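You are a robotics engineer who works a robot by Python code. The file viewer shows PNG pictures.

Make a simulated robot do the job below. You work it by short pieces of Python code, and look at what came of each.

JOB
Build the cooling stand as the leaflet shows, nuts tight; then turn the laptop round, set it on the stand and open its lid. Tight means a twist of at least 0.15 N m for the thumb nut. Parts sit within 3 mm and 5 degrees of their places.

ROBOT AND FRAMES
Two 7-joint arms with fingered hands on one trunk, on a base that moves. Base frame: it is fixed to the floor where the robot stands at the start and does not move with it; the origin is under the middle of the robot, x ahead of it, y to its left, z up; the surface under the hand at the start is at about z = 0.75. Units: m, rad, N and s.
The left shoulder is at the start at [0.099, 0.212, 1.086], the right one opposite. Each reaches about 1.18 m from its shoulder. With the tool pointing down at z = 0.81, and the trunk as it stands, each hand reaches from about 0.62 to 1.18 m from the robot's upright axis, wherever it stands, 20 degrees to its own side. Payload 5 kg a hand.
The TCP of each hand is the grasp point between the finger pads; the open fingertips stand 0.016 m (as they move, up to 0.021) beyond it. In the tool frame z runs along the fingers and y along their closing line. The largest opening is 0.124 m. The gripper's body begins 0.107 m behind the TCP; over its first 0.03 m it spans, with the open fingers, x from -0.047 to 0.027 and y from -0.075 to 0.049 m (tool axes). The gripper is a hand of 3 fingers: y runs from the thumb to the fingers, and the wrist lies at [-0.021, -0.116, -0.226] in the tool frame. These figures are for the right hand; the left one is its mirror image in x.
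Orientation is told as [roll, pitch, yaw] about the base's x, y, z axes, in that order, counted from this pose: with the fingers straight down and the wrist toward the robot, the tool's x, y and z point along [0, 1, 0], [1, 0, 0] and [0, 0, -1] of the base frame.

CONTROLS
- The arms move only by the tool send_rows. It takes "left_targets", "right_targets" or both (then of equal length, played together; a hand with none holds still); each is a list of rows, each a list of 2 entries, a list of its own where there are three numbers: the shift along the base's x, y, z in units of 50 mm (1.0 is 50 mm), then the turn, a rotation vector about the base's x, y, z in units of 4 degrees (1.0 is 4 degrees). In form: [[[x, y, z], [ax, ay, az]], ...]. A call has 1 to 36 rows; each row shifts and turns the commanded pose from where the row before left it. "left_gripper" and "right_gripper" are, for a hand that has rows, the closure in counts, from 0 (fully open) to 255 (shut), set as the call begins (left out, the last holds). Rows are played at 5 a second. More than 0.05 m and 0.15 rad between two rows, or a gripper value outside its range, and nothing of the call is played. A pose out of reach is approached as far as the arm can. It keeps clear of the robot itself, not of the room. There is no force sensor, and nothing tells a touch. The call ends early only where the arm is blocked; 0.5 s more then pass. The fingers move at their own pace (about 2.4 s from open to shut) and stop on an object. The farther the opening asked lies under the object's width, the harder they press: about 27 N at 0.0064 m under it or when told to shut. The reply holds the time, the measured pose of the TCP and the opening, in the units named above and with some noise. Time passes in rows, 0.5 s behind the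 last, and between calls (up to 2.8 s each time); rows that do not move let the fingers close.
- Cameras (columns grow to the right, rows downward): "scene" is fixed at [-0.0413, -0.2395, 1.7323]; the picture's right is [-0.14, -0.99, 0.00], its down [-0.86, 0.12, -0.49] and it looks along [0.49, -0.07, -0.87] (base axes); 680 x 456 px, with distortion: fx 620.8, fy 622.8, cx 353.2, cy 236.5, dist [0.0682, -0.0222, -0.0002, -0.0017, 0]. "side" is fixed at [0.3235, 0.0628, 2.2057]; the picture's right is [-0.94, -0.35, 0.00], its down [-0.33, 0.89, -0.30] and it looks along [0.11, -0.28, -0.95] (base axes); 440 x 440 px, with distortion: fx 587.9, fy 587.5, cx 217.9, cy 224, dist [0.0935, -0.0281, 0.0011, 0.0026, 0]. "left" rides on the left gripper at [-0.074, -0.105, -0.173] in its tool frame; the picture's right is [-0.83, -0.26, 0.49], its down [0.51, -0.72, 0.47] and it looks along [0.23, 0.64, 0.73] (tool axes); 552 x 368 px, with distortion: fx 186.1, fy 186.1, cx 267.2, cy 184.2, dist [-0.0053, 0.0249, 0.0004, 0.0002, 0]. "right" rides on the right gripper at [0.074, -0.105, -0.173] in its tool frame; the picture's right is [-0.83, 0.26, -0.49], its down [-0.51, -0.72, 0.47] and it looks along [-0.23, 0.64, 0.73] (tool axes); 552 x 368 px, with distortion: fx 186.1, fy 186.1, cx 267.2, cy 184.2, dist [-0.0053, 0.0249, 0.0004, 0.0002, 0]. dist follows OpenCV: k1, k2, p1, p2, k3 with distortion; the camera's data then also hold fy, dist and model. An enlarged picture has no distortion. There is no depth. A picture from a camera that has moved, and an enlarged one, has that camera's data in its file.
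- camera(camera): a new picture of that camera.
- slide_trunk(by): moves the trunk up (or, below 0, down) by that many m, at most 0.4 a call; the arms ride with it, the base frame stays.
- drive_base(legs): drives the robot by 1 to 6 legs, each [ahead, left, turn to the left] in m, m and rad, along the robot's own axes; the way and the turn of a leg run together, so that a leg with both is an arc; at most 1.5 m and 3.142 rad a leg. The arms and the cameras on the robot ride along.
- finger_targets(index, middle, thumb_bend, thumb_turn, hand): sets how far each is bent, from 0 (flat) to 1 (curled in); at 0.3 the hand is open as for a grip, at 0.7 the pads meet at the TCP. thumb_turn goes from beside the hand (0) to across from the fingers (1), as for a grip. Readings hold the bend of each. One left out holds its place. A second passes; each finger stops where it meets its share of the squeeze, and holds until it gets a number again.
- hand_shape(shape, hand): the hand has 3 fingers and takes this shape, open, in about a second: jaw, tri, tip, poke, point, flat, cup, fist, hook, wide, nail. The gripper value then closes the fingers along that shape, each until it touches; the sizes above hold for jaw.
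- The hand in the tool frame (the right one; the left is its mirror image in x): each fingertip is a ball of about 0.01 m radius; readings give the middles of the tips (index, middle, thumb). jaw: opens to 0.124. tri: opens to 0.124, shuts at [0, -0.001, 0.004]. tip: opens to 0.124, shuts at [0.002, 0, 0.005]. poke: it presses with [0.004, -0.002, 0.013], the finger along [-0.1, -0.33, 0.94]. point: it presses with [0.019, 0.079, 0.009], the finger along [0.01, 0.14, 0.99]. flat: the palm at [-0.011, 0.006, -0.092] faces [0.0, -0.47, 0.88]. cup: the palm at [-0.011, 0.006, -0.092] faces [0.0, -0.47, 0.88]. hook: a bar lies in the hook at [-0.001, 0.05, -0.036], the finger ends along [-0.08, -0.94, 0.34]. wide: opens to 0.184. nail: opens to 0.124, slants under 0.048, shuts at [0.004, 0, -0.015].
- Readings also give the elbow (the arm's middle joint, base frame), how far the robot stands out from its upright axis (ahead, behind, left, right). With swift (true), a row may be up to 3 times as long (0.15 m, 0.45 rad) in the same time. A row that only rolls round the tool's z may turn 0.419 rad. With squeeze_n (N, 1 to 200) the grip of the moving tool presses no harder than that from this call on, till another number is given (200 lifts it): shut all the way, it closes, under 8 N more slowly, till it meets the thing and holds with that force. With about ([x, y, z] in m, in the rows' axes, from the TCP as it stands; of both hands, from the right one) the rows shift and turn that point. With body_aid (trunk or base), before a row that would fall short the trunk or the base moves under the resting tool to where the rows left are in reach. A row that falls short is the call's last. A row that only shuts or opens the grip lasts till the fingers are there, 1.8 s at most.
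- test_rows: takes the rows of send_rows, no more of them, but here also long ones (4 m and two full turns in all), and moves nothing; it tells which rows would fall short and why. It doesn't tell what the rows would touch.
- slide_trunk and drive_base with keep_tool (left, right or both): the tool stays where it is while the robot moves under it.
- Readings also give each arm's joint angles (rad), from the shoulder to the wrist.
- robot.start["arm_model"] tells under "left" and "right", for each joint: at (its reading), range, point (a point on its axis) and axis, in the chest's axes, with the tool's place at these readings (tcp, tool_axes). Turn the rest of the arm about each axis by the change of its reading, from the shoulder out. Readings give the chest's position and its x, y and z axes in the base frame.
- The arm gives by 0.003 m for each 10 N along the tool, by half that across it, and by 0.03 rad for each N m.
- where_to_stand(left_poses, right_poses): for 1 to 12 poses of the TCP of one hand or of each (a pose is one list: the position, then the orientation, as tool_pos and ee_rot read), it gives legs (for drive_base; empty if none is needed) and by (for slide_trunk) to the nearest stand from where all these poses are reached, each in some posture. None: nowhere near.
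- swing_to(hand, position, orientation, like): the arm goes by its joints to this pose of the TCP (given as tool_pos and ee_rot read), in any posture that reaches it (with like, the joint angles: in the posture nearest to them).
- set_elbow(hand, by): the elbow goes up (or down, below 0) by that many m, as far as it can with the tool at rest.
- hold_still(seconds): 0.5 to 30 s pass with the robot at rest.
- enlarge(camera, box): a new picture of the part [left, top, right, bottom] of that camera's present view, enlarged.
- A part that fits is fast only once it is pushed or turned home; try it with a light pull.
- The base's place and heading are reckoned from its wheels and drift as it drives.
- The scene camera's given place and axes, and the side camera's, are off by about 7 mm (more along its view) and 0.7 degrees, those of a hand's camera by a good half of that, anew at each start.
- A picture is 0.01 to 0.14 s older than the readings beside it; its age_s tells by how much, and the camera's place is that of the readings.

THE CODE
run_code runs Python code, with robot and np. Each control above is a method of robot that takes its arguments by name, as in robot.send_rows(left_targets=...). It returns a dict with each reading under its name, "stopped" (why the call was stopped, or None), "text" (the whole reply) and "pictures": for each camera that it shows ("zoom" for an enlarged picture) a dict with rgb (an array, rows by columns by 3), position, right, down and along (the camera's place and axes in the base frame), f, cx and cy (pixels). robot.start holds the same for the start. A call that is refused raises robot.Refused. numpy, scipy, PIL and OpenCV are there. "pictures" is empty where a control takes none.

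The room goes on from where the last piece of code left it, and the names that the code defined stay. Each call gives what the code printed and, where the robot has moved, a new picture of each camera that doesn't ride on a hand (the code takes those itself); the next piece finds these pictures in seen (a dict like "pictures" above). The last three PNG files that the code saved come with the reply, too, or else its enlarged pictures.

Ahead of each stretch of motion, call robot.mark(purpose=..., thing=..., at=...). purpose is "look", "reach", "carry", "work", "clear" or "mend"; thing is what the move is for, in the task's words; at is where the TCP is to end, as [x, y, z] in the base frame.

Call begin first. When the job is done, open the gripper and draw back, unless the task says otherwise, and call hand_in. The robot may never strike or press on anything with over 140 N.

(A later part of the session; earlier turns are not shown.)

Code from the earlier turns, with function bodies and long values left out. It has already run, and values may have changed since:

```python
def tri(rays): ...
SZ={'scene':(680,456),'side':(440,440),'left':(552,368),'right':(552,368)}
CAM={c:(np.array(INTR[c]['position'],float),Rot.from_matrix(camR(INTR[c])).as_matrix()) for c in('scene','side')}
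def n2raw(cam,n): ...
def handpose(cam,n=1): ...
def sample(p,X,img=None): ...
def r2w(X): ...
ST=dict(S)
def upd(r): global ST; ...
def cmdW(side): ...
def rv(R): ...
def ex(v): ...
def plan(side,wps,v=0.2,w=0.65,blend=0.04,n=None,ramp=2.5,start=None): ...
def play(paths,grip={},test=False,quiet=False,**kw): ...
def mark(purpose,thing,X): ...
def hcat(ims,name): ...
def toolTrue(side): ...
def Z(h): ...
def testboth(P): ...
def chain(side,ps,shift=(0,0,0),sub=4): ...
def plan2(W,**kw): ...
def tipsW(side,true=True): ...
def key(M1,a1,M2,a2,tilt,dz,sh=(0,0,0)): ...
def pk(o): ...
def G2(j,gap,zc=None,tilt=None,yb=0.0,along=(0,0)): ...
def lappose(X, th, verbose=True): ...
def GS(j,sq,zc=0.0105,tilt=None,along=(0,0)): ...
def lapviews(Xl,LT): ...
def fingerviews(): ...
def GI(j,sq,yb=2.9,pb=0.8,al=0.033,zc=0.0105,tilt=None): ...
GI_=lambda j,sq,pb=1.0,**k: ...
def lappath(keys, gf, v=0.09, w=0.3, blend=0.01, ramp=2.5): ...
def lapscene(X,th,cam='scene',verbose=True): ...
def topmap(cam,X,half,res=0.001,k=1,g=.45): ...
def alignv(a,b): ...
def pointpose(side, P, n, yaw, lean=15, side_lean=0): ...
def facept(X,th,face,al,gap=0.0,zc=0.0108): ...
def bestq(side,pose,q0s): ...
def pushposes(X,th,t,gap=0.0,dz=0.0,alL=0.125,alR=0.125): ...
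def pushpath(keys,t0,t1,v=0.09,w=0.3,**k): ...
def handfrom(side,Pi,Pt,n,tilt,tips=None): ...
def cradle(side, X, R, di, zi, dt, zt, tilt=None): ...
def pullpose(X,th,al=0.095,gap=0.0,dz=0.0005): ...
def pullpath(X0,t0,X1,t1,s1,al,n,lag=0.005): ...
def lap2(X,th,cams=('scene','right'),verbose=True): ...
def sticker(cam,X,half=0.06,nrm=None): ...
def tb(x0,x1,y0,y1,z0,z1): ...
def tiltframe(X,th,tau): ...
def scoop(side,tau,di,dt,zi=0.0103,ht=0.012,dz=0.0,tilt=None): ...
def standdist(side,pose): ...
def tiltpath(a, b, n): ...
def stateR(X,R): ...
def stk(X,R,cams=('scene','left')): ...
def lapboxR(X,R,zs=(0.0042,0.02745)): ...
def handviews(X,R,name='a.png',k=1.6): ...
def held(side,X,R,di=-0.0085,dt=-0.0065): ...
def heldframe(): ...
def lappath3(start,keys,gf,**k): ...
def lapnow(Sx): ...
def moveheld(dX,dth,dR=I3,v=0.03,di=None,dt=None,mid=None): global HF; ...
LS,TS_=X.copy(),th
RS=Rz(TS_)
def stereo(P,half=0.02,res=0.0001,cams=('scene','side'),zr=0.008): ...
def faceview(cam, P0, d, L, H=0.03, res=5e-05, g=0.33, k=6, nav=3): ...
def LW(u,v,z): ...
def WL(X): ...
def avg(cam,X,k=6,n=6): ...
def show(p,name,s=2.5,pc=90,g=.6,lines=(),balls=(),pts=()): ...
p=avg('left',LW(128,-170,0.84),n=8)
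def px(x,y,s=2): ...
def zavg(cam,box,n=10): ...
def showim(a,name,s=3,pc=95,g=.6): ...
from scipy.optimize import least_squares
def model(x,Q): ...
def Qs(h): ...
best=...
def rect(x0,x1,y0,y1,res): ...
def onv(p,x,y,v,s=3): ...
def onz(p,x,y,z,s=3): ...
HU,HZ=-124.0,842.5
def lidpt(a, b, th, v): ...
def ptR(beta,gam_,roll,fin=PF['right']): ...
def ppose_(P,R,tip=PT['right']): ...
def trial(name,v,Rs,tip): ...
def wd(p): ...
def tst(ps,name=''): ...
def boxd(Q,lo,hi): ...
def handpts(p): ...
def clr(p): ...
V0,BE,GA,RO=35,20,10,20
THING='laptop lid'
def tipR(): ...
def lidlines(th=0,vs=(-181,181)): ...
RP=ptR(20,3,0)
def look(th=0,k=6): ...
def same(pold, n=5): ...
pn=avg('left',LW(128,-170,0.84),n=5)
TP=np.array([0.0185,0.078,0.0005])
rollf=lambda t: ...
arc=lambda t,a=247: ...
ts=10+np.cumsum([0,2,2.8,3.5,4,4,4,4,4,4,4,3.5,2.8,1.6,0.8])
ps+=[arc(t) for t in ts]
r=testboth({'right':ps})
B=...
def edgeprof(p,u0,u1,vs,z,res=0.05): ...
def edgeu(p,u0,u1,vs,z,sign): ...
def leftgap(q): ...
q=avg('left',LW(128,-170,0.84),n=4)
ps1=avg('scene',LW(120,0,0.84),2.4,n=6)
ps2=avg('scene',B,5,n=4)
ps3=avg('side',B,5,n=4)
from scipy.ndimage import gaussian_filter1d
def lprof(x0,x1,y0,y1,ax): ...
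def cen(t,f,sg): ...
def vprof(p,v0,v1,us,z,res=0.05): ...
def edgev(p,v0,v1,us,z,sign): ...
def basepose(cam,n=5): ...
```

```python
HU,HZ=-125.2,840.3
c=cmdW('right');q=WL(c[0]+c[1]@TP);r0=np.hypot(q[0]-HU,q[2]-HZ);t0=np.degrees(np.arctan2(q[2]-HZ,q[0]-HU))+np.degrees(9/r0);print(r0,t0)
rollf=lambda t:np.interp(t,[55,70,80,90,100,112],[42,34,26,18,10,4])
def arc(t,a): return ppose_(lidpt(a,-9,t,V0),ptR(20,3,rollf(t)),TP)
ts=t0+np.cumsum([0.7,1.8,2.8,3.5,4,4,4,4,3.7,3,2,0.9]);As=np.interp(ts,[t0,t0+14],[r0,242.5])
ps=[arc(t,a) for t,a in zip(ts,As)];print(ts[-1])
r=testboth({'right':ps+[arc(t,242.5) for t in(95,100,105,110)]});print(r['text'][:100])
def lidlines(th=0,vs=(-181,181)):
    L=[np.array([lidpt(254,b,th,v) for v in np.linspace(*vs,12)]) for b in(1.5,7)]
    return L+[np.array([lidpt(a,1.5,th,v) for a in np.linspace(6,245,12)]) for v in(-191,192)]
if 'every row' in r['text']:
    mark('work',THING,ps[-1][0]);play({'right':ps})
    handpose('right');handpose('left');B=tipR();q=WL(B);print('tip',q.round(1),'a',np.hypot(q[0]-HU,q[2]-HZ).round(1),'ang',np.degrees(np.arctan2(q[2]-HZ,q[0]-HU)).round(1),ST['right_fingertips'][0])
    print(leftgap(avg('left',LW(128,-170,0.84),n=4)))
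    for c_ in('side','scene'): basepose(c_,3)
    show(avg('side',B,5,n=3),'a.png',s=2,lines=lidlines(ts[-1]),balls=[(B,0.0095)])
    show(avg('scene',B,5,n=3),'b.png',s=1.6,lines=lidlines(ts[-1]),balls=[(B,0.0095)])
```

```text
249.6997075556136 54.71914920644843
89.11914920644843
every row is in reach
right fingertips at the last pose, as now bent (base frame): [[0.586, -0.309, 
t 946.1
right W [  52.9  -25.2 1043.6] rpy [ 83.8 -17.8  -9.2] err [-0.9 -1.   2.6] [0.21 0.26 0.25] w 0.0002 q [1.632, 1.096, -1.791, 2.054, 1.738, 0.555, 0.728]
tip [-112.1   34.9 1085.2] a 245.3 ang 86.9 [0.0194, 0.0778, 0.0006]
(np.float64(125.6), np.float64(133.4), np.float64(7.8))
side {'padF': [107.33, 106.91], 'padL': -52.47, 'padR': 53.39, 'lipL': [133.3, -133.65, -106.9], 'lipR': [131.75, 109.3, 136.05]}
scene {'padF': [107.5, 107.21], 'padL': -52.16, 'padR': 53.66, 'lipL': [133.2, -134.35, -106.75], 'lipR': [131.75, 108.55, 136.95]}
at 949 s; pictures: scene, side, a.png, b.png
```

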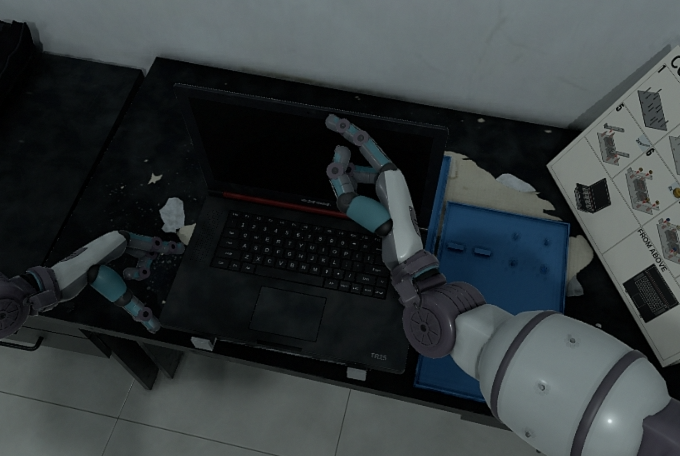

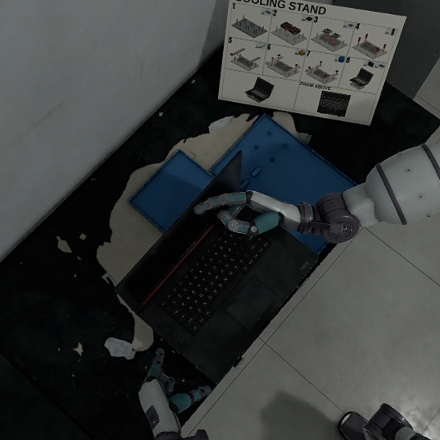

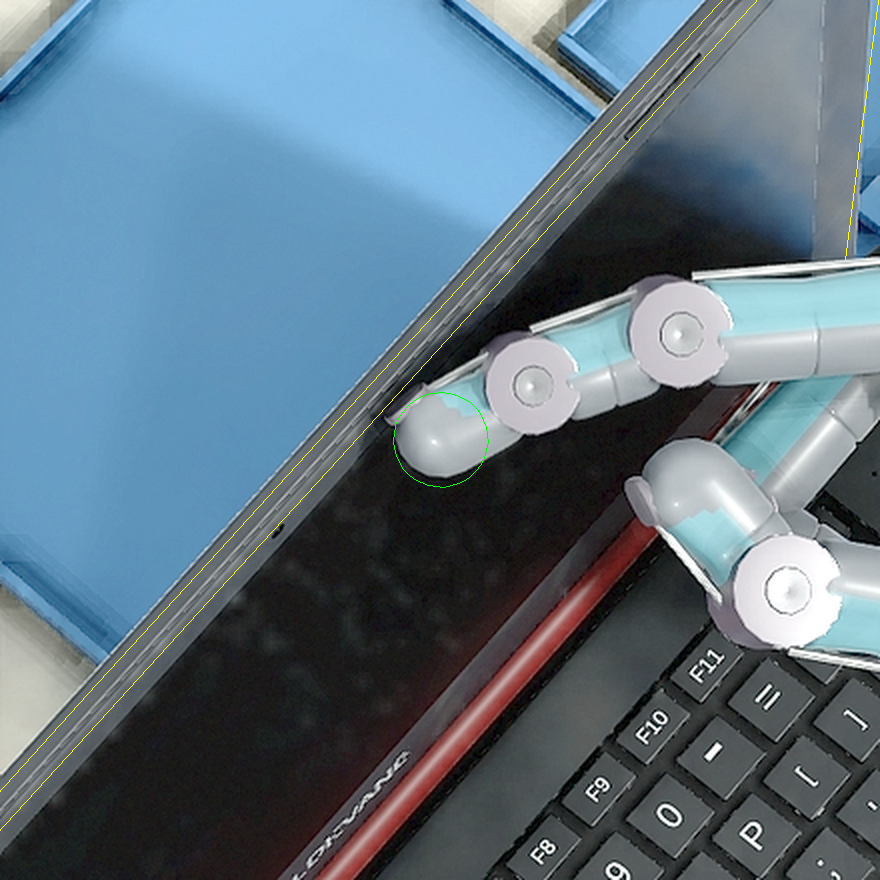

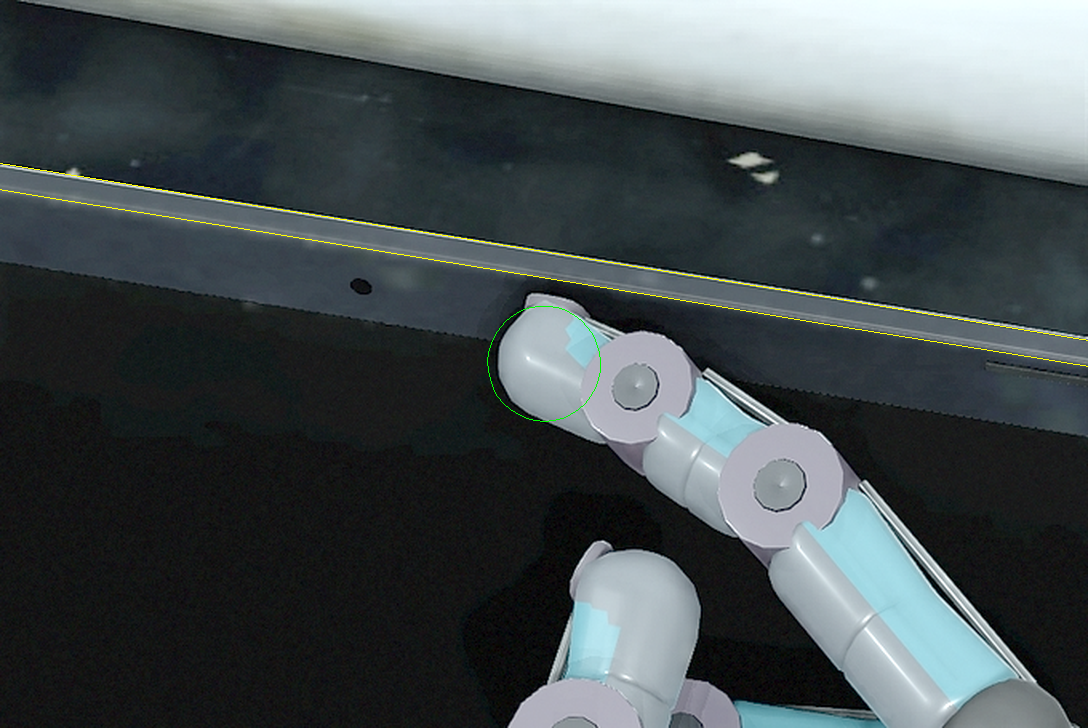

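```python
ts=89.12+np.cumsum([0.8,2.2,3.3,3.8,3.8,3.3,2.3,0.9]);ps=[arc(t,242.5) for t in ts];print(ts[-1])
mark('work',THING,ps[-1][0]);play({'right':ps})
handpose('right');handpose('left');B=tipR();q=WL(B);print('tip',q.round(1),'a',np.hypot(q[0]-HU,q[2]-HZ).round(1),'ang',np.degrees(np.arctan2(q[2]-HZ,q[0]-HU)).round(1),ST['right_fingertips'][0])
print(leftgap(avg('left',LW(128,-170,0.84),n=4)))
for c_ in('side','scene'):
    try: basepose(c_,3)
    except Exception as e: print(e)
show(avg('side',B,5,n=3),'a.png',s=2,lines=lidlines(110),balls=[(B,0.0095)])
show(avg('scene',B,2,n=3),'b.png',s=2,lines=lidlines(110),balls=[(B,0.0095)])
```

```text
109.52000000000001
t 950.8
right W [ 131.4  -20.8 1049.4] rpy [ 85.8  -4.5 -10.5] err [-0.5 -1.7  2.3] [0.1  0.22 0.07] w 0.0002 q [1.689, 1.007, -1.759, 1.915, 1.901, 0.403, 0.878]
tip [-197.4   37.3 1073.2] a 243.8 ang 107.2 [0.0183, 0.0788, -0.0011]
(np.float64(125.45), np.float64(133.45), np.float64(8.0))
side {'padF': [107.11, 106.67], 'padL': -52.43, 'padR': 53.42, 'lipL': [133.3, -133.65, -105.65], 'lipR': [131.75, 109.4, 130.5]}
scene {'padF': [107.27, 106.98], 'padL': -52.15, 'padR': 53.72, 'lipL': [133.2, -134.35, -106.75], 'lipR': [131.75, 108.55, 136.95]}
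at 954 s; pictures: scene, side, a.png, b.png
```

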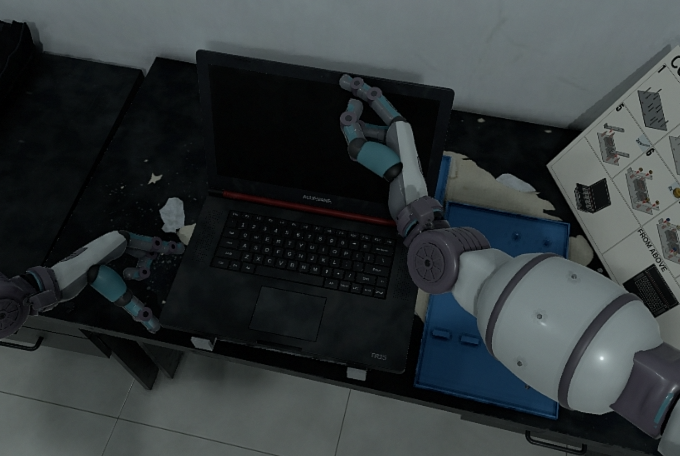

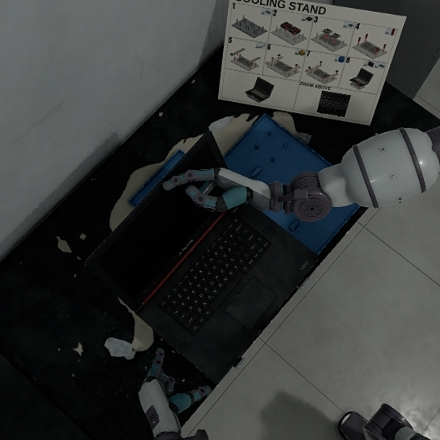

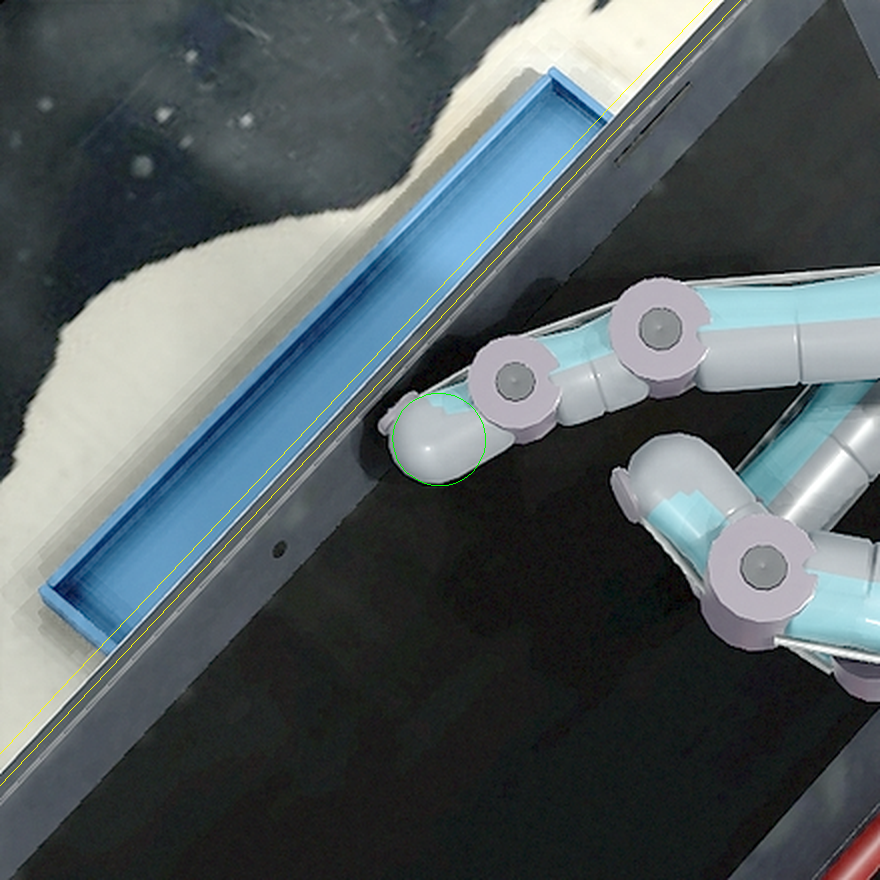

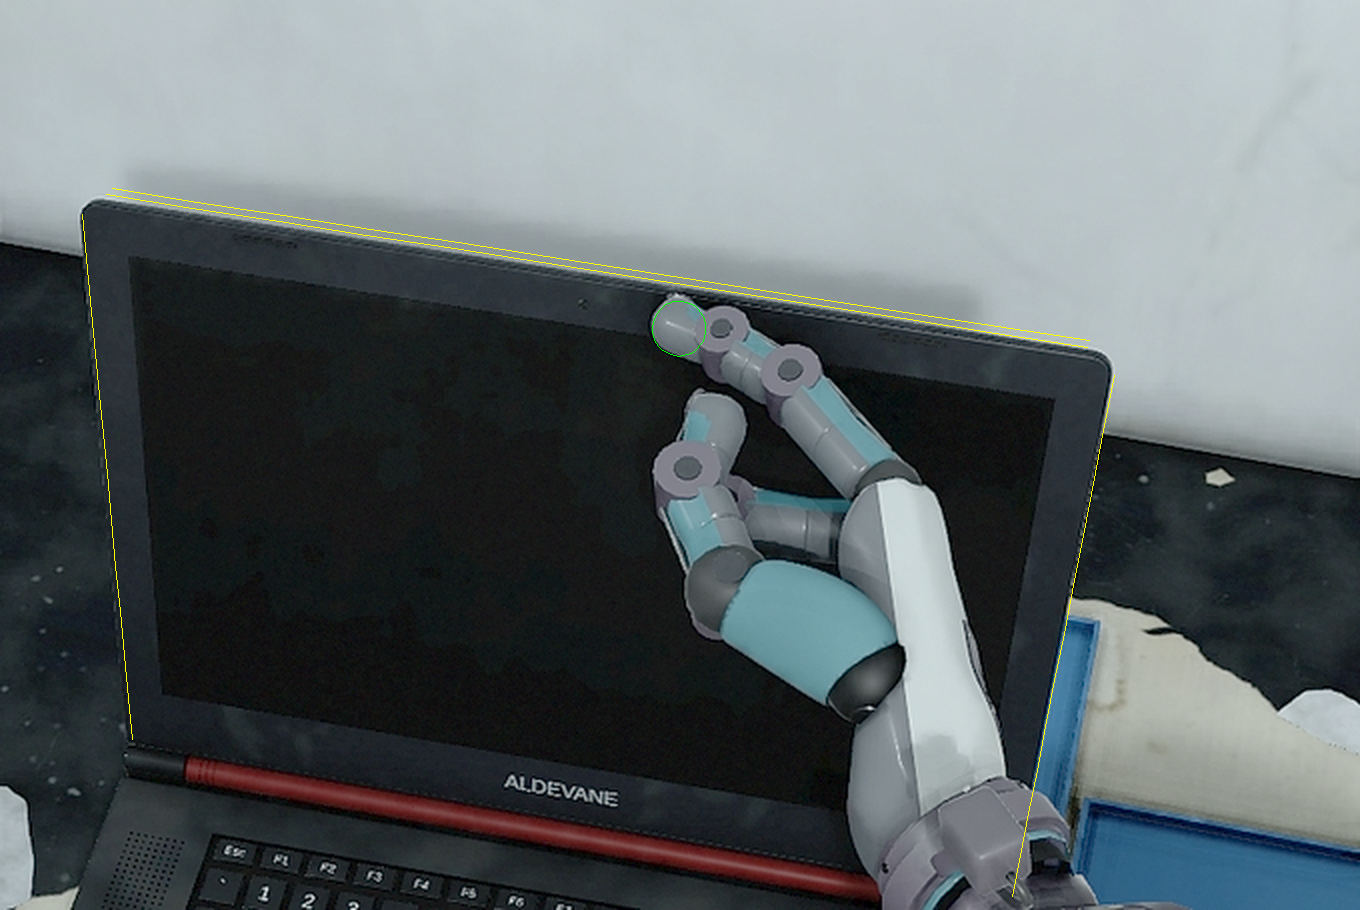

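```python
for k in ['PLT','PEG','PEG0','KR4','PLK','OFFXY','NP']:
    s=str(globals()[k]);print(k,s[:500])
def strip(cam,v,n=8):
    b=avg(cam,LW(125,v,0.835),6,n);us=np.arange(118,142,0.05);vs=np.arange(v-22,v+22,0.05)
    G=np.array([LS[0],LS[1],0.8305])+(us[:,None,None]*RS[:,0]+vs[None,:,None]*RS[:,1])*0.001
    return b,sample(b,G)
ims=[]
for v in(-120,122):
    b,im=strip('side',v);ims.append(showim(im,None,1,80))
    for z in(0.8395,):
        us,pr=edgeprof(b,122,134,np.linspace(v-8,v+8,15),z,0.25);print(v,z,' '.join('%.2f:%d'%(a,c*3) for a,c in zip(us,pr)))
print(WL(CAM['side'][0]),WL(CAM['scene'][0]))
hcat(ims,'a.png')
```

```text
PLT [ 0.004  -0.0005  0.0234]
PEG {'pegBL': array([0.0961, 0.1217, 0.8066]), 'pegFL': array([-0.0938,  0.1173,  0.8066]), 'pegBR': array([ 0.1017, -0.1182,  0.8066]), 'pegFR': array([-0.0882, -0.1227,  0.8066])}
PEG0 {'pegBL': (0.095, 0.12), 'pegFL': (-0.095, 0.12), 'pegBR': (0.095, -0.12), 'pegFR': (-0.095, -0.12)}
KR4 ['TR', 'c1', 'c2', 'c3', 'n3', 'n4', 'tipB4', 'tipB3', 'tipF3', 'tipB2']
PLK ['b1', 'b2', 'b3', 'b4', 'b5', 'b6', 'TL', 'TR', 'tipF1', 'tipF2', 'tipF3', 'tipF4', 'tipB1', 'tipB2', 'tipB3', 'tipB4']
OFFXY [ 0.     -0.0002]
NP [ 0.0032 -0.0005  0.    ]
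-120 0.8395 122.00:26 122.25:26 122.50:26 122.75:26 123.00:26 123.25:26 123.50:25 123.75:24 124.00:22 124.25:21 124.50:23 124.75:26 125.00:21 125.25:4 125.50:11 125.75:88 126.00:140 126.25:80 126.50:15 126.75:15 127.00:31 127.25:32 127.50:31 127.75:29 128.00:24 128.25:19 128.50:18 128.75:16 129.00:14 129.25:13 129.50:12 129.75:11 130.00:9 130.25:8 130.50:8 130.75:8 131.00:7 131.25:5 131.50:5 131.75:7 132.00:8 132.25:8 132.50:7 132.75:4 133.00:-3 133.25:15 133.50:91 133.75:151
122 0.8395 122.00:32 122.25:32 122.50:31 122.75:30 123.00:29 123.25:27 123.50:30 123.75:38 124.00:37 124.25:16 124.50:11 124.75:68 125.00:124 125.25:91 125.50:25 125.75:8 126.00:16 126.25:18 126.50:16 126.75:16 127.00:14 127.25:12 127.50:10 127.75:9 128.00:9 128.25:8 128.50:7 128.75:7 129.00:6 129.25:6 129.50:5 129.75:5 130.00:6 130.25:6 130.50:5 130.75:5 131.00:4 131.25:0 131.50:1 131.75:43 132.00:104 132.25:145 132.50:169 132.75:190 133.00:200 133.25:201 133.50:202 133.75:204
[ 167.9151 -232.2001 2203.8881] [ 421.5857  175.9704 1734.1119]
at 957 s; pictures: a.png
```

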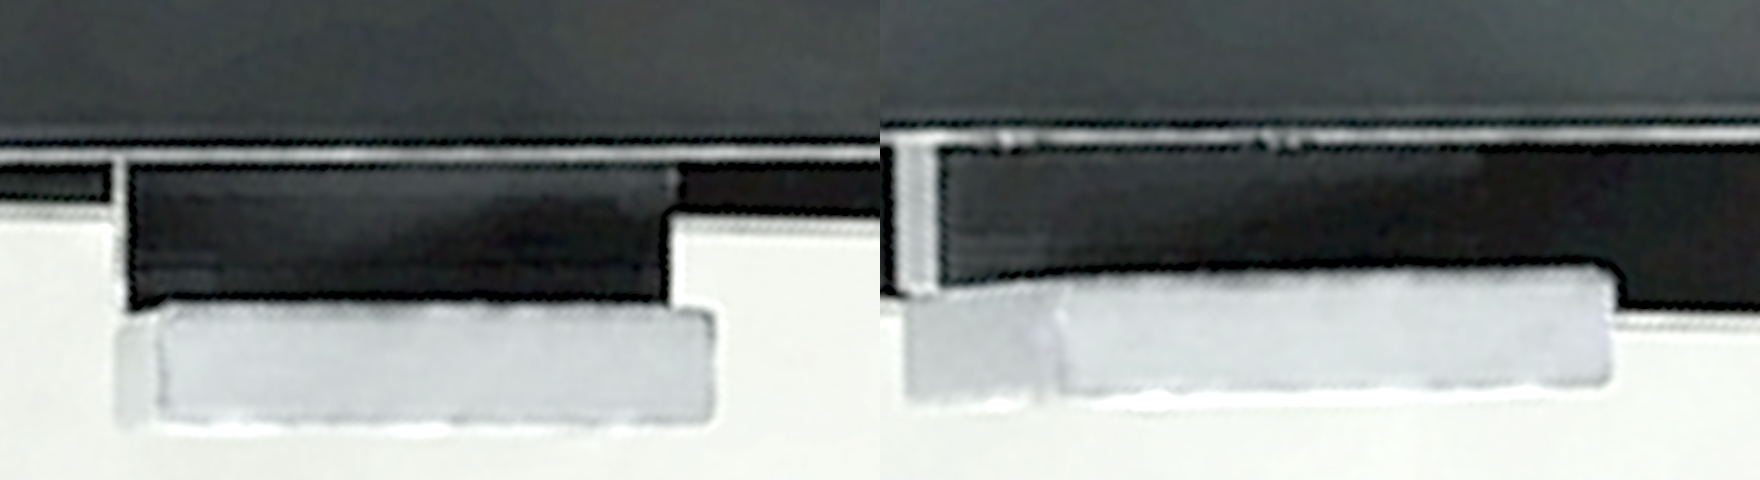

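```python
def rawray(cam,u,v):
    b=[max(0,u-20),max(0,v-15),min(SZ[cam][0],u+20),min(SZ[cam][1],v+15)]
    s=least_squares(lambda n:np.array(n2raw(cam,n)).ravel()-[u,v],[0,0]).x;o,R=CAM[cam];d=R@np.r_[s,1];return o,d/np.linalg.norm(d)
BL,e1=tri([rawray('scene',547,163),rawray('side',219,99)]);BR,e2=tri([rawray('scene',665,365),rawray('side',372,124)])
M5,e3=tri([rawray('scene',630,238),rawray('side',296,83)])
print(BL.round(3),BR.round(3),M5.round(3),e1,e2,e3)
nb=np.cross(BR-BL,M5-BL);nb/=np.linalg.norm(nb);nb*=np.sign(nb[2]);print(nb)
o,d=rawray('side',405,16);TRc=o+d*((BL-o)@nb)/(d@nb);print(TRc.round(3))
e1=(BR-BL)/np.linalg.norm(BR-BL);e2=np.cross(nb,e1);e2*=np.sign(e2[2]);BW,BH=np.linalg.norm(BR-BL),(TRc-BL)@e2
HU=-126.0
Mv=RS@np.diag([1,-1,1.])@RS.T;Mx=np.diag([-1,1,1.])
def mirror(p): c=LW(0,0.6,0.8);return (c+Mv@(p[0]-c),Mv@p[1]@Mx)+tuple(p[2:])
def clr2(p,th=109.5):
    Q,r=handpts(p);t=np.radians(th);du,dz=Q[:,0]-HU,Q[:,2]-HZ
    Ql=np.c_[du*np.cos(t)+dz*np.sin(t),Q[:,1],-du*np.sin(t)+dz*np.cos(t)]
    W_=np.array([LW(a,b,c/1000) for a,b,c in Q]);Qb=(W_-BL)@np.c_[e1,e2,nb]*1000
    return np.round([(boxd(Q,(-131.5,-191,822),(126,192.4,846))-r).min(),(boxd(Ql,(5,-191,1.5),(254,192.4,7.5))-r).min(),(Q[:,2]-r).min()-758,(boxd(Qb,(0,0,-200),(BW*1000,BH*1000,0))-r).min()],0)
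RN=ptR(-22,22,0);VN=172
w1=[ppose_(LW(-165,70,1.07),ptR(18,5,4),TP),ppose_(LW(-135,240,0.99),ptR(0,15,0),TP),ppose_(LW(-165,238,0.85),RN,TP)]
w2=[ppose_(LW(-160,VN+12,0.830),RN,TP),ppose_(LW(-147,VN,0.828),RN,TP)]
pr1=plan('right',w1);pr2=plan('right',w2,start=w1[-1],v=0.1)
for p_ in pr1+pr2+[ppose_(LW(-141,VN,0.829),RN,TP)]: print(WL(p_[0]+p_[1]@TP).round(0),clr2(p_),'%.2f'%wd(p_))
lw1=[mirror(ppose_(LW(-60,236,0.825),ptR(-8,38,0),TP)),mirror(w1[-1])];lw2=[mirror(a) for a in w2]
P1=plan2({'right':w1,'left':lw1});pl2=plan('left',lw2,start=lw1[-1],n=len(pr2))
print('left',[clr2(mirror(a))[:3].tolist() for a in P1['left']])
r=testboth({'right':P1['right']+pr2,'left':P1['left']+pl2});print(r['text'][:400])
print([ (round(e,4),q.round(2).tolist()) for e,q in chain('right',P1['right']+pr2)[-1:]+chain('left',P1['left']+pl2)[-1:]],ST['right_elbow'],r2w(np.array(ST['right_elbow'])))
```

```text
[ 0.377 -0.386  0.767] [ 0.016 -0.593  0.773] [ 0.241 -0.545  0.78 ] [np.float64(0.0014088500029072334), np.float64(0.001408850002907202)] [np.float64(0.00018193536525489692), np.float64(0.00018193536525500862)] [np.float64(0.008324723724427954), np.float64(0.008324723724427913)]
[-0.057   0.1303  0.9898]
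[ 0.141 -0.883  0.819]
[-191.   42. 1072.] [138.   9. 223. 373.] 0.55
[-176.   59. 1070.] [146.  23. 227. 366.] 0.54
[-163.   88. 1061.] [154.  32. 228. 342.] 0.55
[-157.  118. 1048.] [159.  33. 224. 312.] 0.57
[-152.  147. 1034.] [147.  33. 219. 283.] 0.59
[-147.  176. 1020.] [139.  33. 213. 256.] 0.61
[-142.  206. 1006.] [139.  36. 207. 233.] 0.64
[-139.  231.  986.] [136.  45. 193. 207.] 0.67
[-144.  239.  954.] [109.  43. 163. 173.] 0.71
[-152.  238.  919.] [ 80.  37. 130. 141.] 0.75
[-159.  238.  884.] [ 56.  37.  96. 109.] 0.79
[-163.  238.  860.] [48. 41. 74. 87.] 0.82
[-165.  238.  850.] [47. 43. 64. 78.] 0.83
[-165.  233.  848.] [43. 39. 63. 78.] 0.83
[-163.  221.  844.] [33. 30. 58. 78.] 0.83
[-162.  203.  837.] [22. 19. 52. 76.] 0.82
[-158.  186.  831.] [16. 15. 46. 76.] 0.81
[-151.  176.  829.] [ 9. 11. 43. 79.] 0.80
[-147.  172.  828.] [ 5.  8. 42. 81.] 0.80
[-141.  172.  829.] [-1.  3. 43. 83.] 0.80
left [[11.0, 92.0, 49.0], [14.0, 89.0, 50.0], [18.0, 85.0, 52.0], [23.0, 81.0, 53.0], [27.0, 77.0, 55.0], [31.0, 70.0, 56.0], [33.0, 61.0, 57.0], [35.0, 50.0, 59.0], [35.0, 40.0, 60.0], [36.0, 36.0, 61.0], [39.0, 37.0, 63.0], [44.0, 41.0, 64.0], [47.0, 43.0, 64.0]]
every row is in reach
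left fingertips at the last pose, as now bent (base frame): [[0.599, -0.083, 0.812], [0.6, 0.009, 0.828], [0.51, 0.022, 0.821]]
right fingertips at the last pose, as now bent (base frame): [[0.49, -0.421, 0.833], [0.418, -0.511, 0.834], [0.456, -0.456, 0.852]]
[(np.float64(0.0), [1.52, 0.87, -1.74, 1.04, -0.12, 1.11, 2.45]), (np.float64(0.0), [0.83, 0.51, -0.31, 1.27, 1.79, -1.31, -0.09])] [-0.053, -0.62, 1.1988] [-0.2826 -0.5467  1.1957]
at 959 s; pictures: scene, side
```

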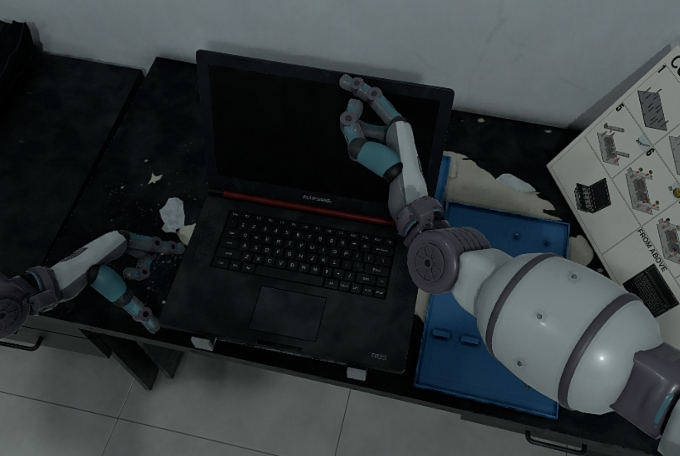

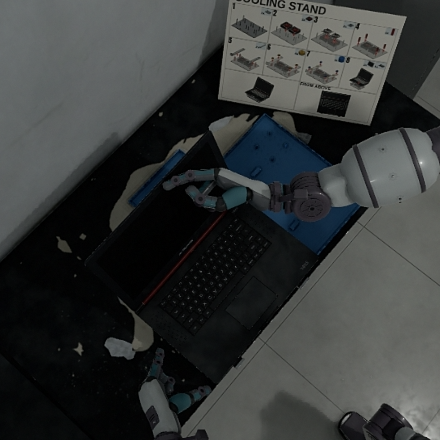

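```python
Rb=CAM['scene'][1]@ex(best.x[:3]);print('board normal',Rb[:,2].round(2))
THING='laptop'
mark('mend',THING,w2[-1][0])
play(P1,quiet=True,squeeze_n=200)
r=upd(robot.hand_shape(shape='point',hand='left'));print(r['stopped'])
w2=[ppose_(LW(-160,VN+12,0.829),RN,TP),ppose_(LW(-148,VN,0.827),RN,TP)];lw2=[mirror(a) for a in w2]
play(plan2({'right':w2,'left':lw2},v=0.08))
def rear(show_=True):
    ims=[]
    for s in('right','left'):
        handpose(s);B=tipsW(s)[0];T_,R_=toolTrue(s);c=cmdW(s);tp=TP*([1,1,1] if s=='right' else [-1,1,1])
        print(s,'tip',WL(B).round(1),'cmd',WL(c[0]+c[1]@tp).round(1),ST[s+'_fingertips'][0],'defl',((T_-c[0])@RS*1000).round(1),np.degrees(rv(R_@c[1].T)@RS).round(2))
        v=192.4 if s=='right' else -191
        if show_: ims.append(show(avg(s,B,4,3),None,s=1.6,balls=[(B,0.0095)],lines=[np.array([LW(u,v,z) for u,z in[(-90,0.823),(-131.5,0.823),(-131.5,0.84),(-90,0.84)]])]))
    if show_: hcat(ims,'a.png')
def gaps():
    out=[]
    for v in(-120,122):
        b=avg('side',LW(125,v,0.835),6,4);vs=np.linspace(v-8,v+8,15)
        us,pr=edgeprof(b,122,130.5,vs,0.8395);e=cen(us,pr,1)-0.2
        out.append((round(e,2),edgeu(b,130.8,137,vs,0.8305,1)))
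    print('front,lip',np.round(out,2).tolist(),'gaps',[round(float(l-e),2) for e,l in out])
rear();gaps()
```

```text
board normal [-0.47  0.76  0.45]
None
t 965.3
right W [  95.8 -216.4  816.9] rpy [67.7  3.3 30.5] err [-0.3 -0.7  2.7] [-0.08  0.3  -0.11] w 0.1189 q [1.719, 0.838, -2.115, 1.075, 0.173, 1.094, 2.299]
left W [ 87.5 217.5 814.3] rpy [-67.9   3.  -28.1] err [-0.  -0.1  0.1] [-0.23  0.1   0.3 ] w 0.1189 q [0.817, 0.485, -0.26, 1.276, 1.756, -1.337, -0.077]
right tip [-148.4  173.1  829. ] cmd [-148.  172.  827.] [0.0185, 0.0767, -0.0002] defl [-0.9 -0.5  2. ] [ 0.07 -0.3  -0.31]
left tip [-149.  -170.2  826.8] cmd [-148.  -170.8  827. ] [-0.0191, 0.0779, 0.0007] defl [-1.1  0.5 -0.8] [ 0.23 -0.1   0.16]
front,lip [[125.79, 133.25], [124.84, 131.65]] gaps [7.46, 6.81]
at 965 s; pictures: scene, side, a.png
```

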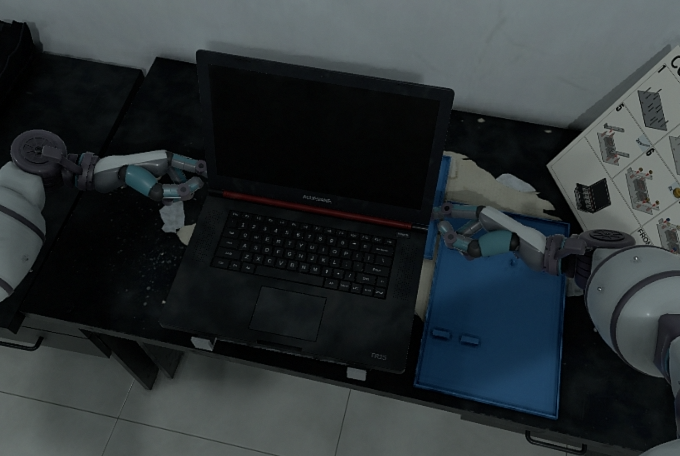

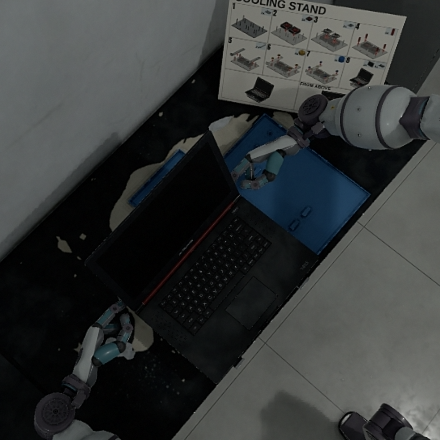

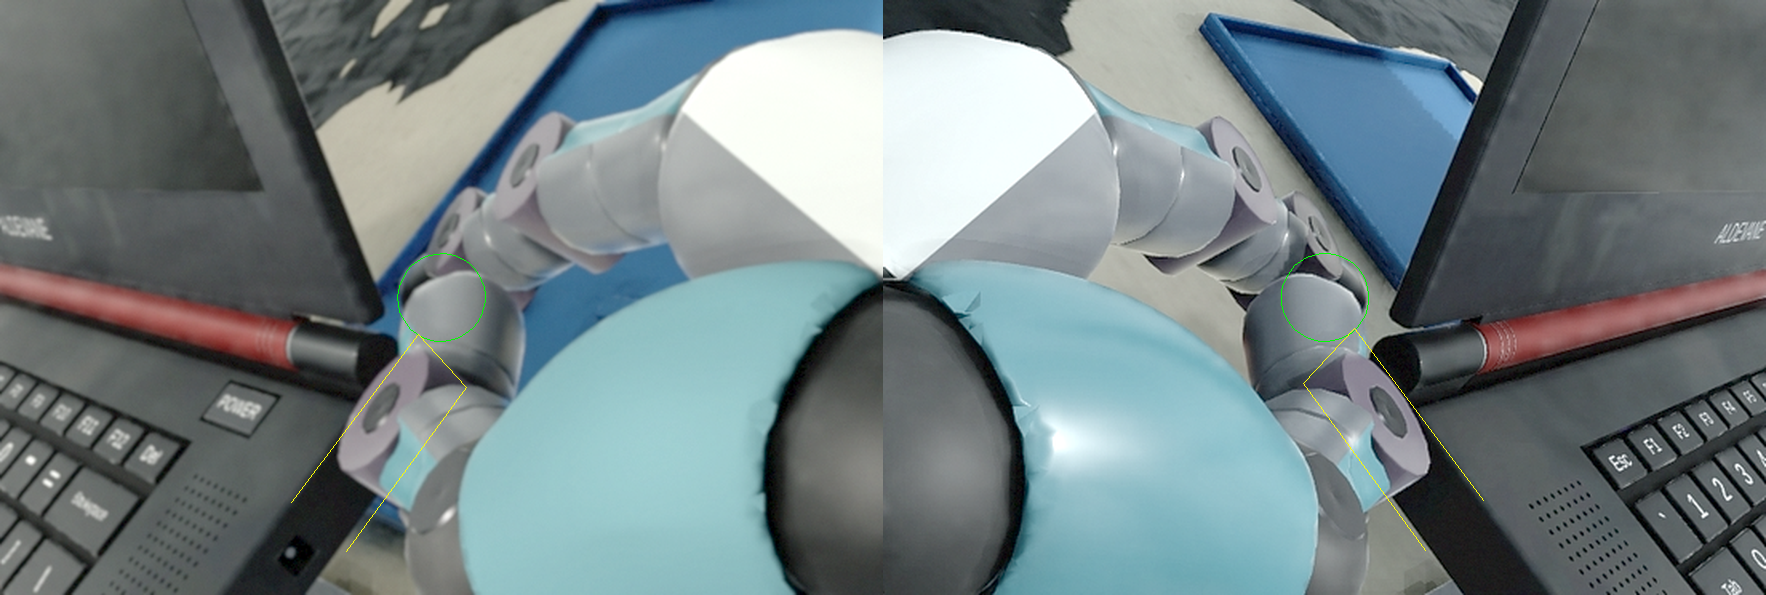

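```python
def nudge(uR,uL,v=0.012):
    W_={'right':[ppose_(LW(uR,VN,0.827),RN,TP)],'left':[mirror(ppose_(LW(uL,VN,0.8285),RN,TP))]}
    mark('mend',THING,W_['right'][0][0]);play(plan2(W_,v=v),quiet=True)
nudge(-137.5,-137.2);rear();gaps()
```

```text
right tip [-136.7  172.8  829.6] cmd [-137.5  172.   827. ] [0.0185, 0.0767, -0.0002] defl [ 0.2 -0.6  2.6] [ 0.07 -0.3  -0.19]
left tip [-138.  -170.8  828.3] cmd [-137.2 -170.8  828.5] [-0.0191, 0.0779, 0.0007] defl [-0.9  0.  -0.8] [ 0.32 -0.16  0.19]
front,lip [[125.79, 133.25], [124.84, 131.65]] gaps [7.46, 6.81]
at 967 s; pictures: scene, side, a.png
```

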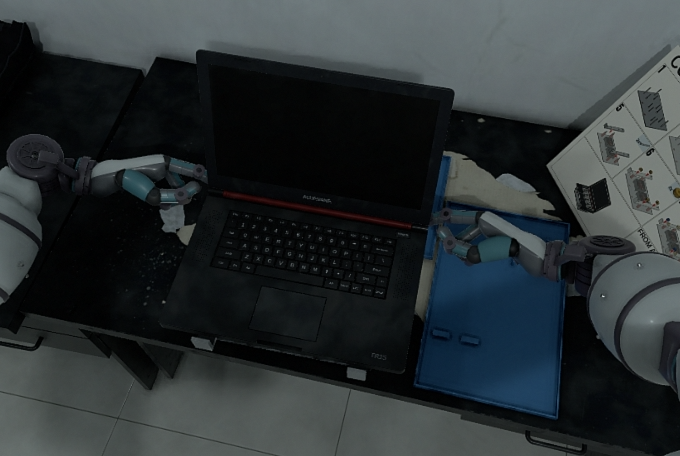

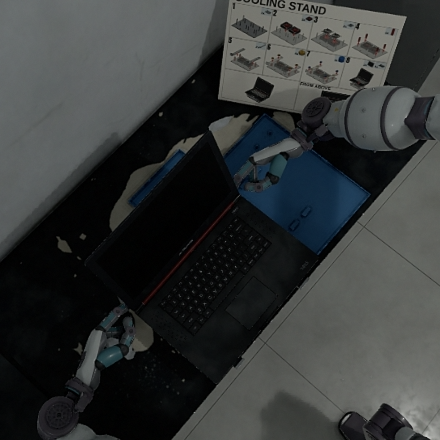

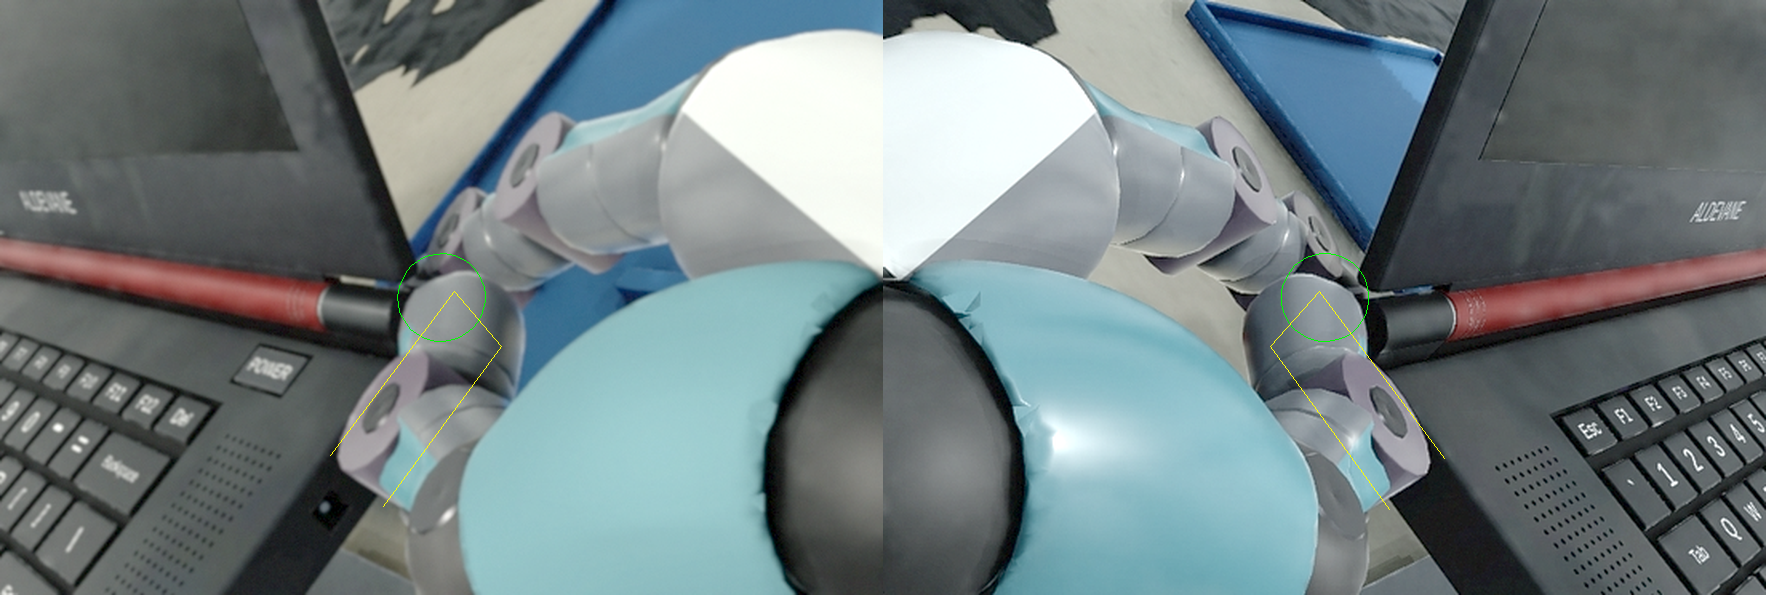

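```python
nudge(-134.4,-133.3,0.01);rear();gaps()
```

```text
right tip [-135.7  174.2  830. ] cmd [-134.4  172.   827. ] [0.0196, 0.0781, -0.0015] defl [-0.2  0.7  1.7] [ 0.05 -0.32 -0.29]
left tip [-134.9 -170.9  826.8] cmd [-133.3 -170.8  828.5] [-0.0191, 0.0779, 0.0007] defl [-1.6 -0.1 -2.1] [ 0.2  -0.27  0.26]
front,lip [[125.81, 133.25], [124.88, 131.65]] gaps [7.44, 6.77]
at 968 s; pictures: scene, side, a.png
```

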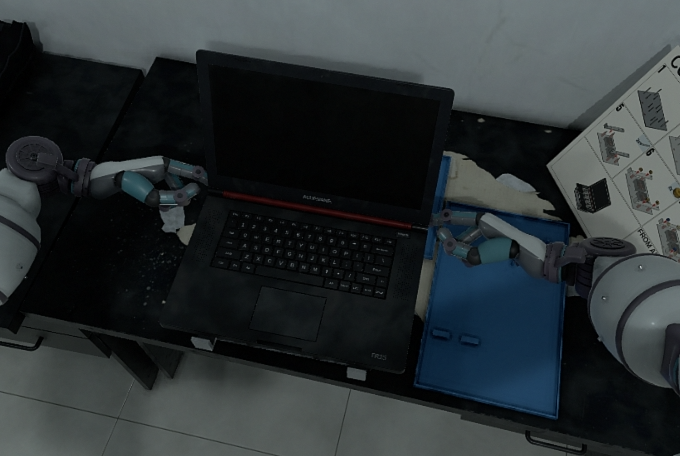

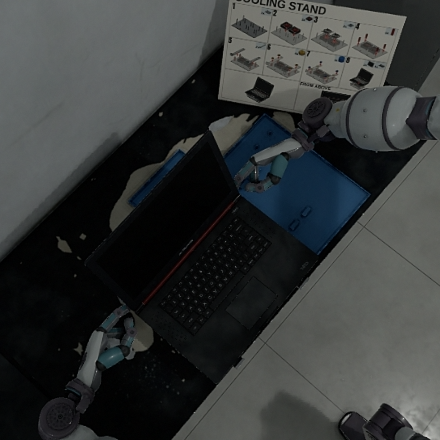

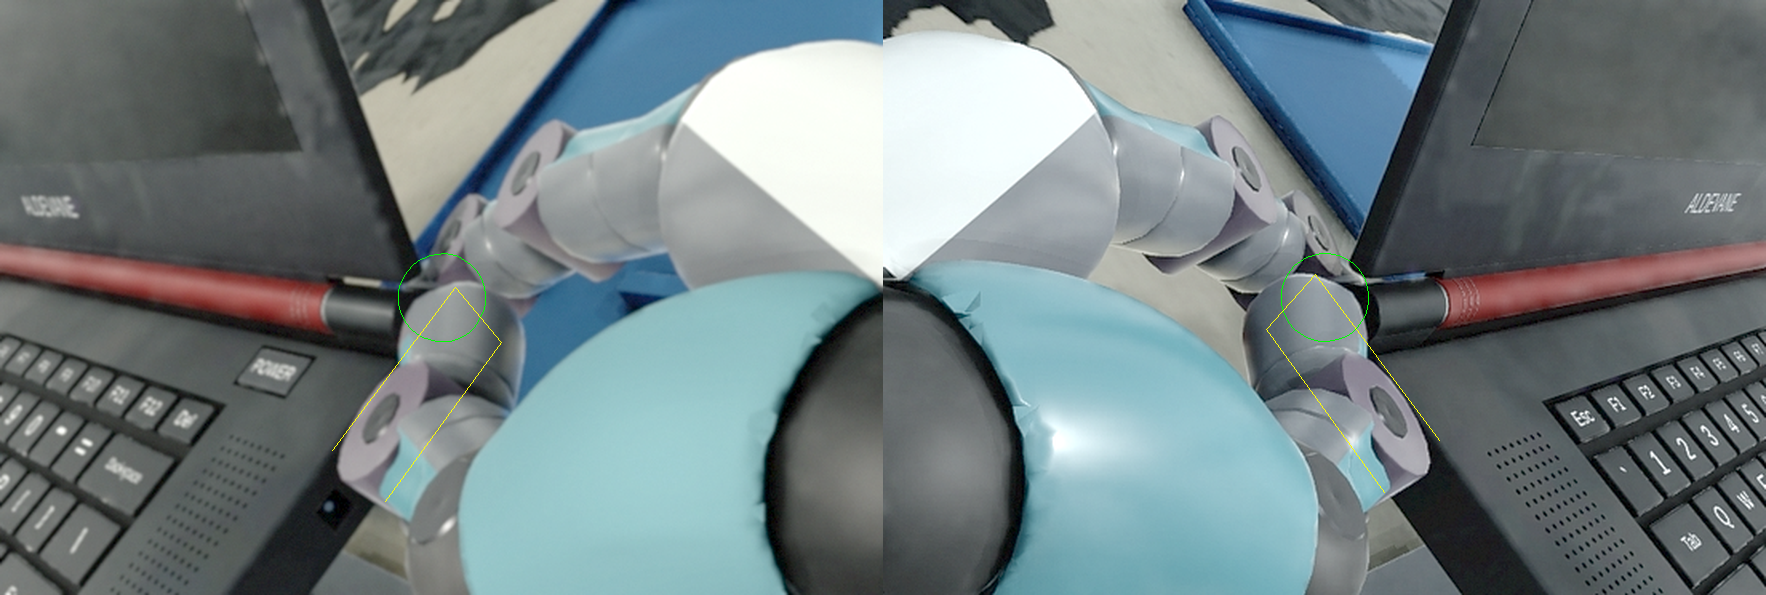

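```python
nudge(-130.6,-129.0,0.004);rear();gaps()
```

```text
right tip [-134.8  173.6  829.7] cmd [-130.6  172.   827. ] [0.0181, 0.0791, -0.0009] defl [-1.9  0.2  3. ] [ 0.   -0.33 -0.62]
left tip [-133.6 -172.5  828. ] cmd [-129.  -170.8  828.5] [-0.0186, 0.0792, -0.0008] defl [-2.4 -0.6 -0.9] [ 0.18 -0.27  0.56]
front,lip [[126.0, 133.25], [125.08, 131.65]] gaps [7.25, 6.57]
at 970 s; pictures: scene, side, a.png
```

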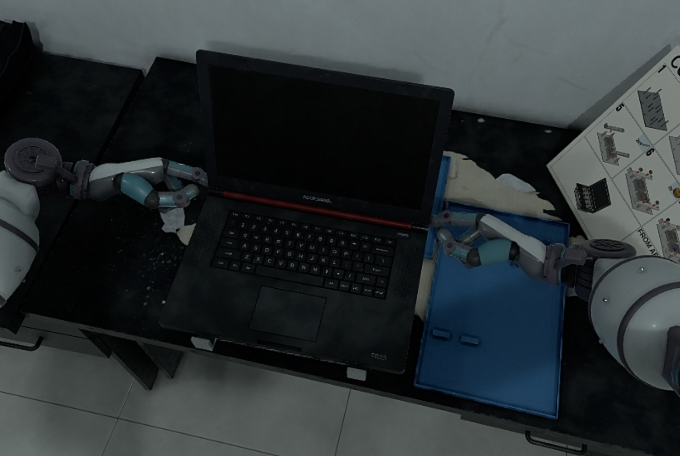

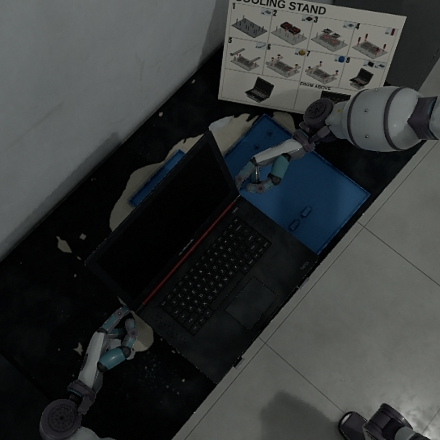

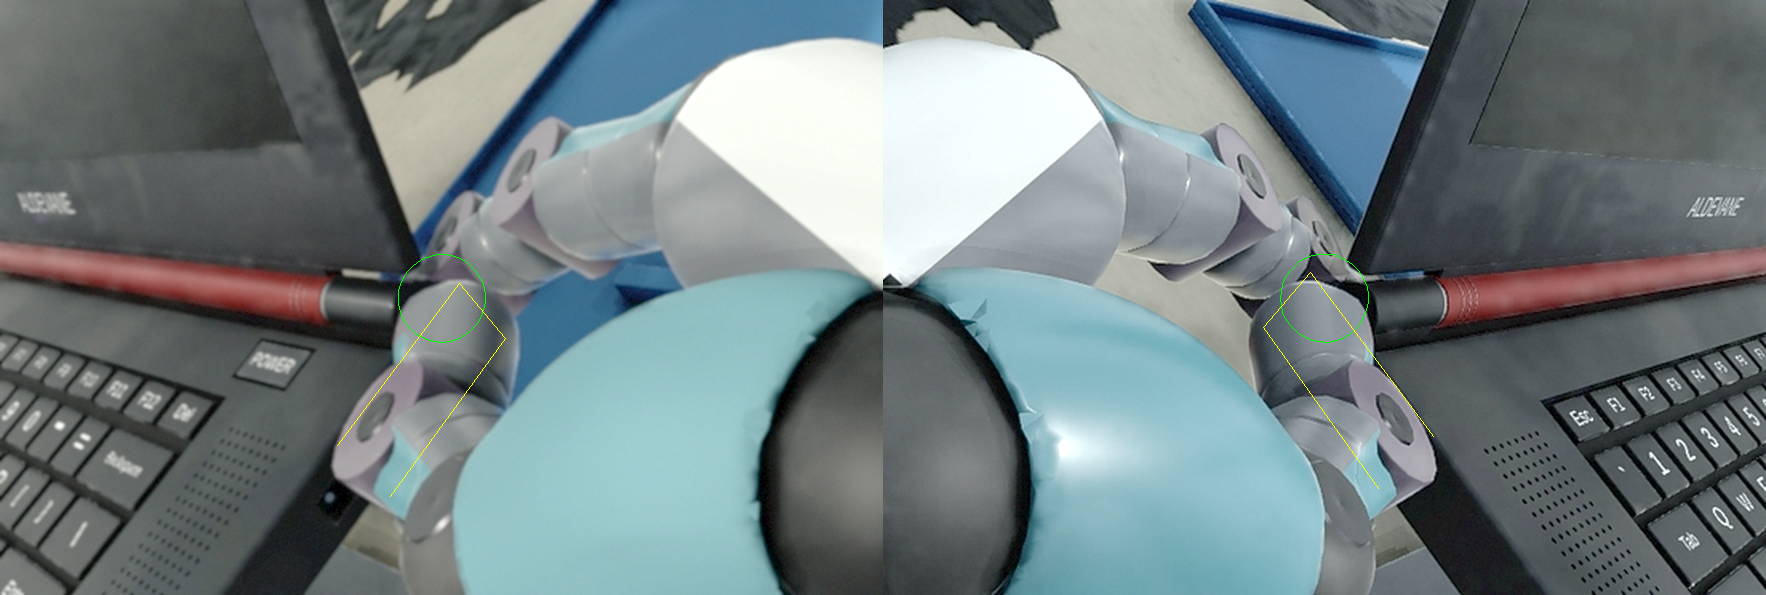

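```python
nudge(-127.3,-125.3,0.002);rear(False);gaps()
```

```text
right tip [-130.2  173.8  829.6] cmd [-127.3  172.   827. ] [0.0192, 0.0769, -0.0003] defl [-2.9 -0.   2.1] [ 0.04 -0.48 -0.82]
left tip [-131.3 -172.3  829.6] cmd [-125.3 -170.8  828.5] [-0.0193, 0.0787, -0.0004] defl [-4.4 -0.4  0.1] [ 0.3  -0.27  0.77]
front,lip [[128.96, 133.45], [128.46, 131.7]] gaps [4.49, 3.24]
at 973 s; pictures: scene, side, 4576_zoom.png, 4577_zoom.png, 4578_zoom.png
```

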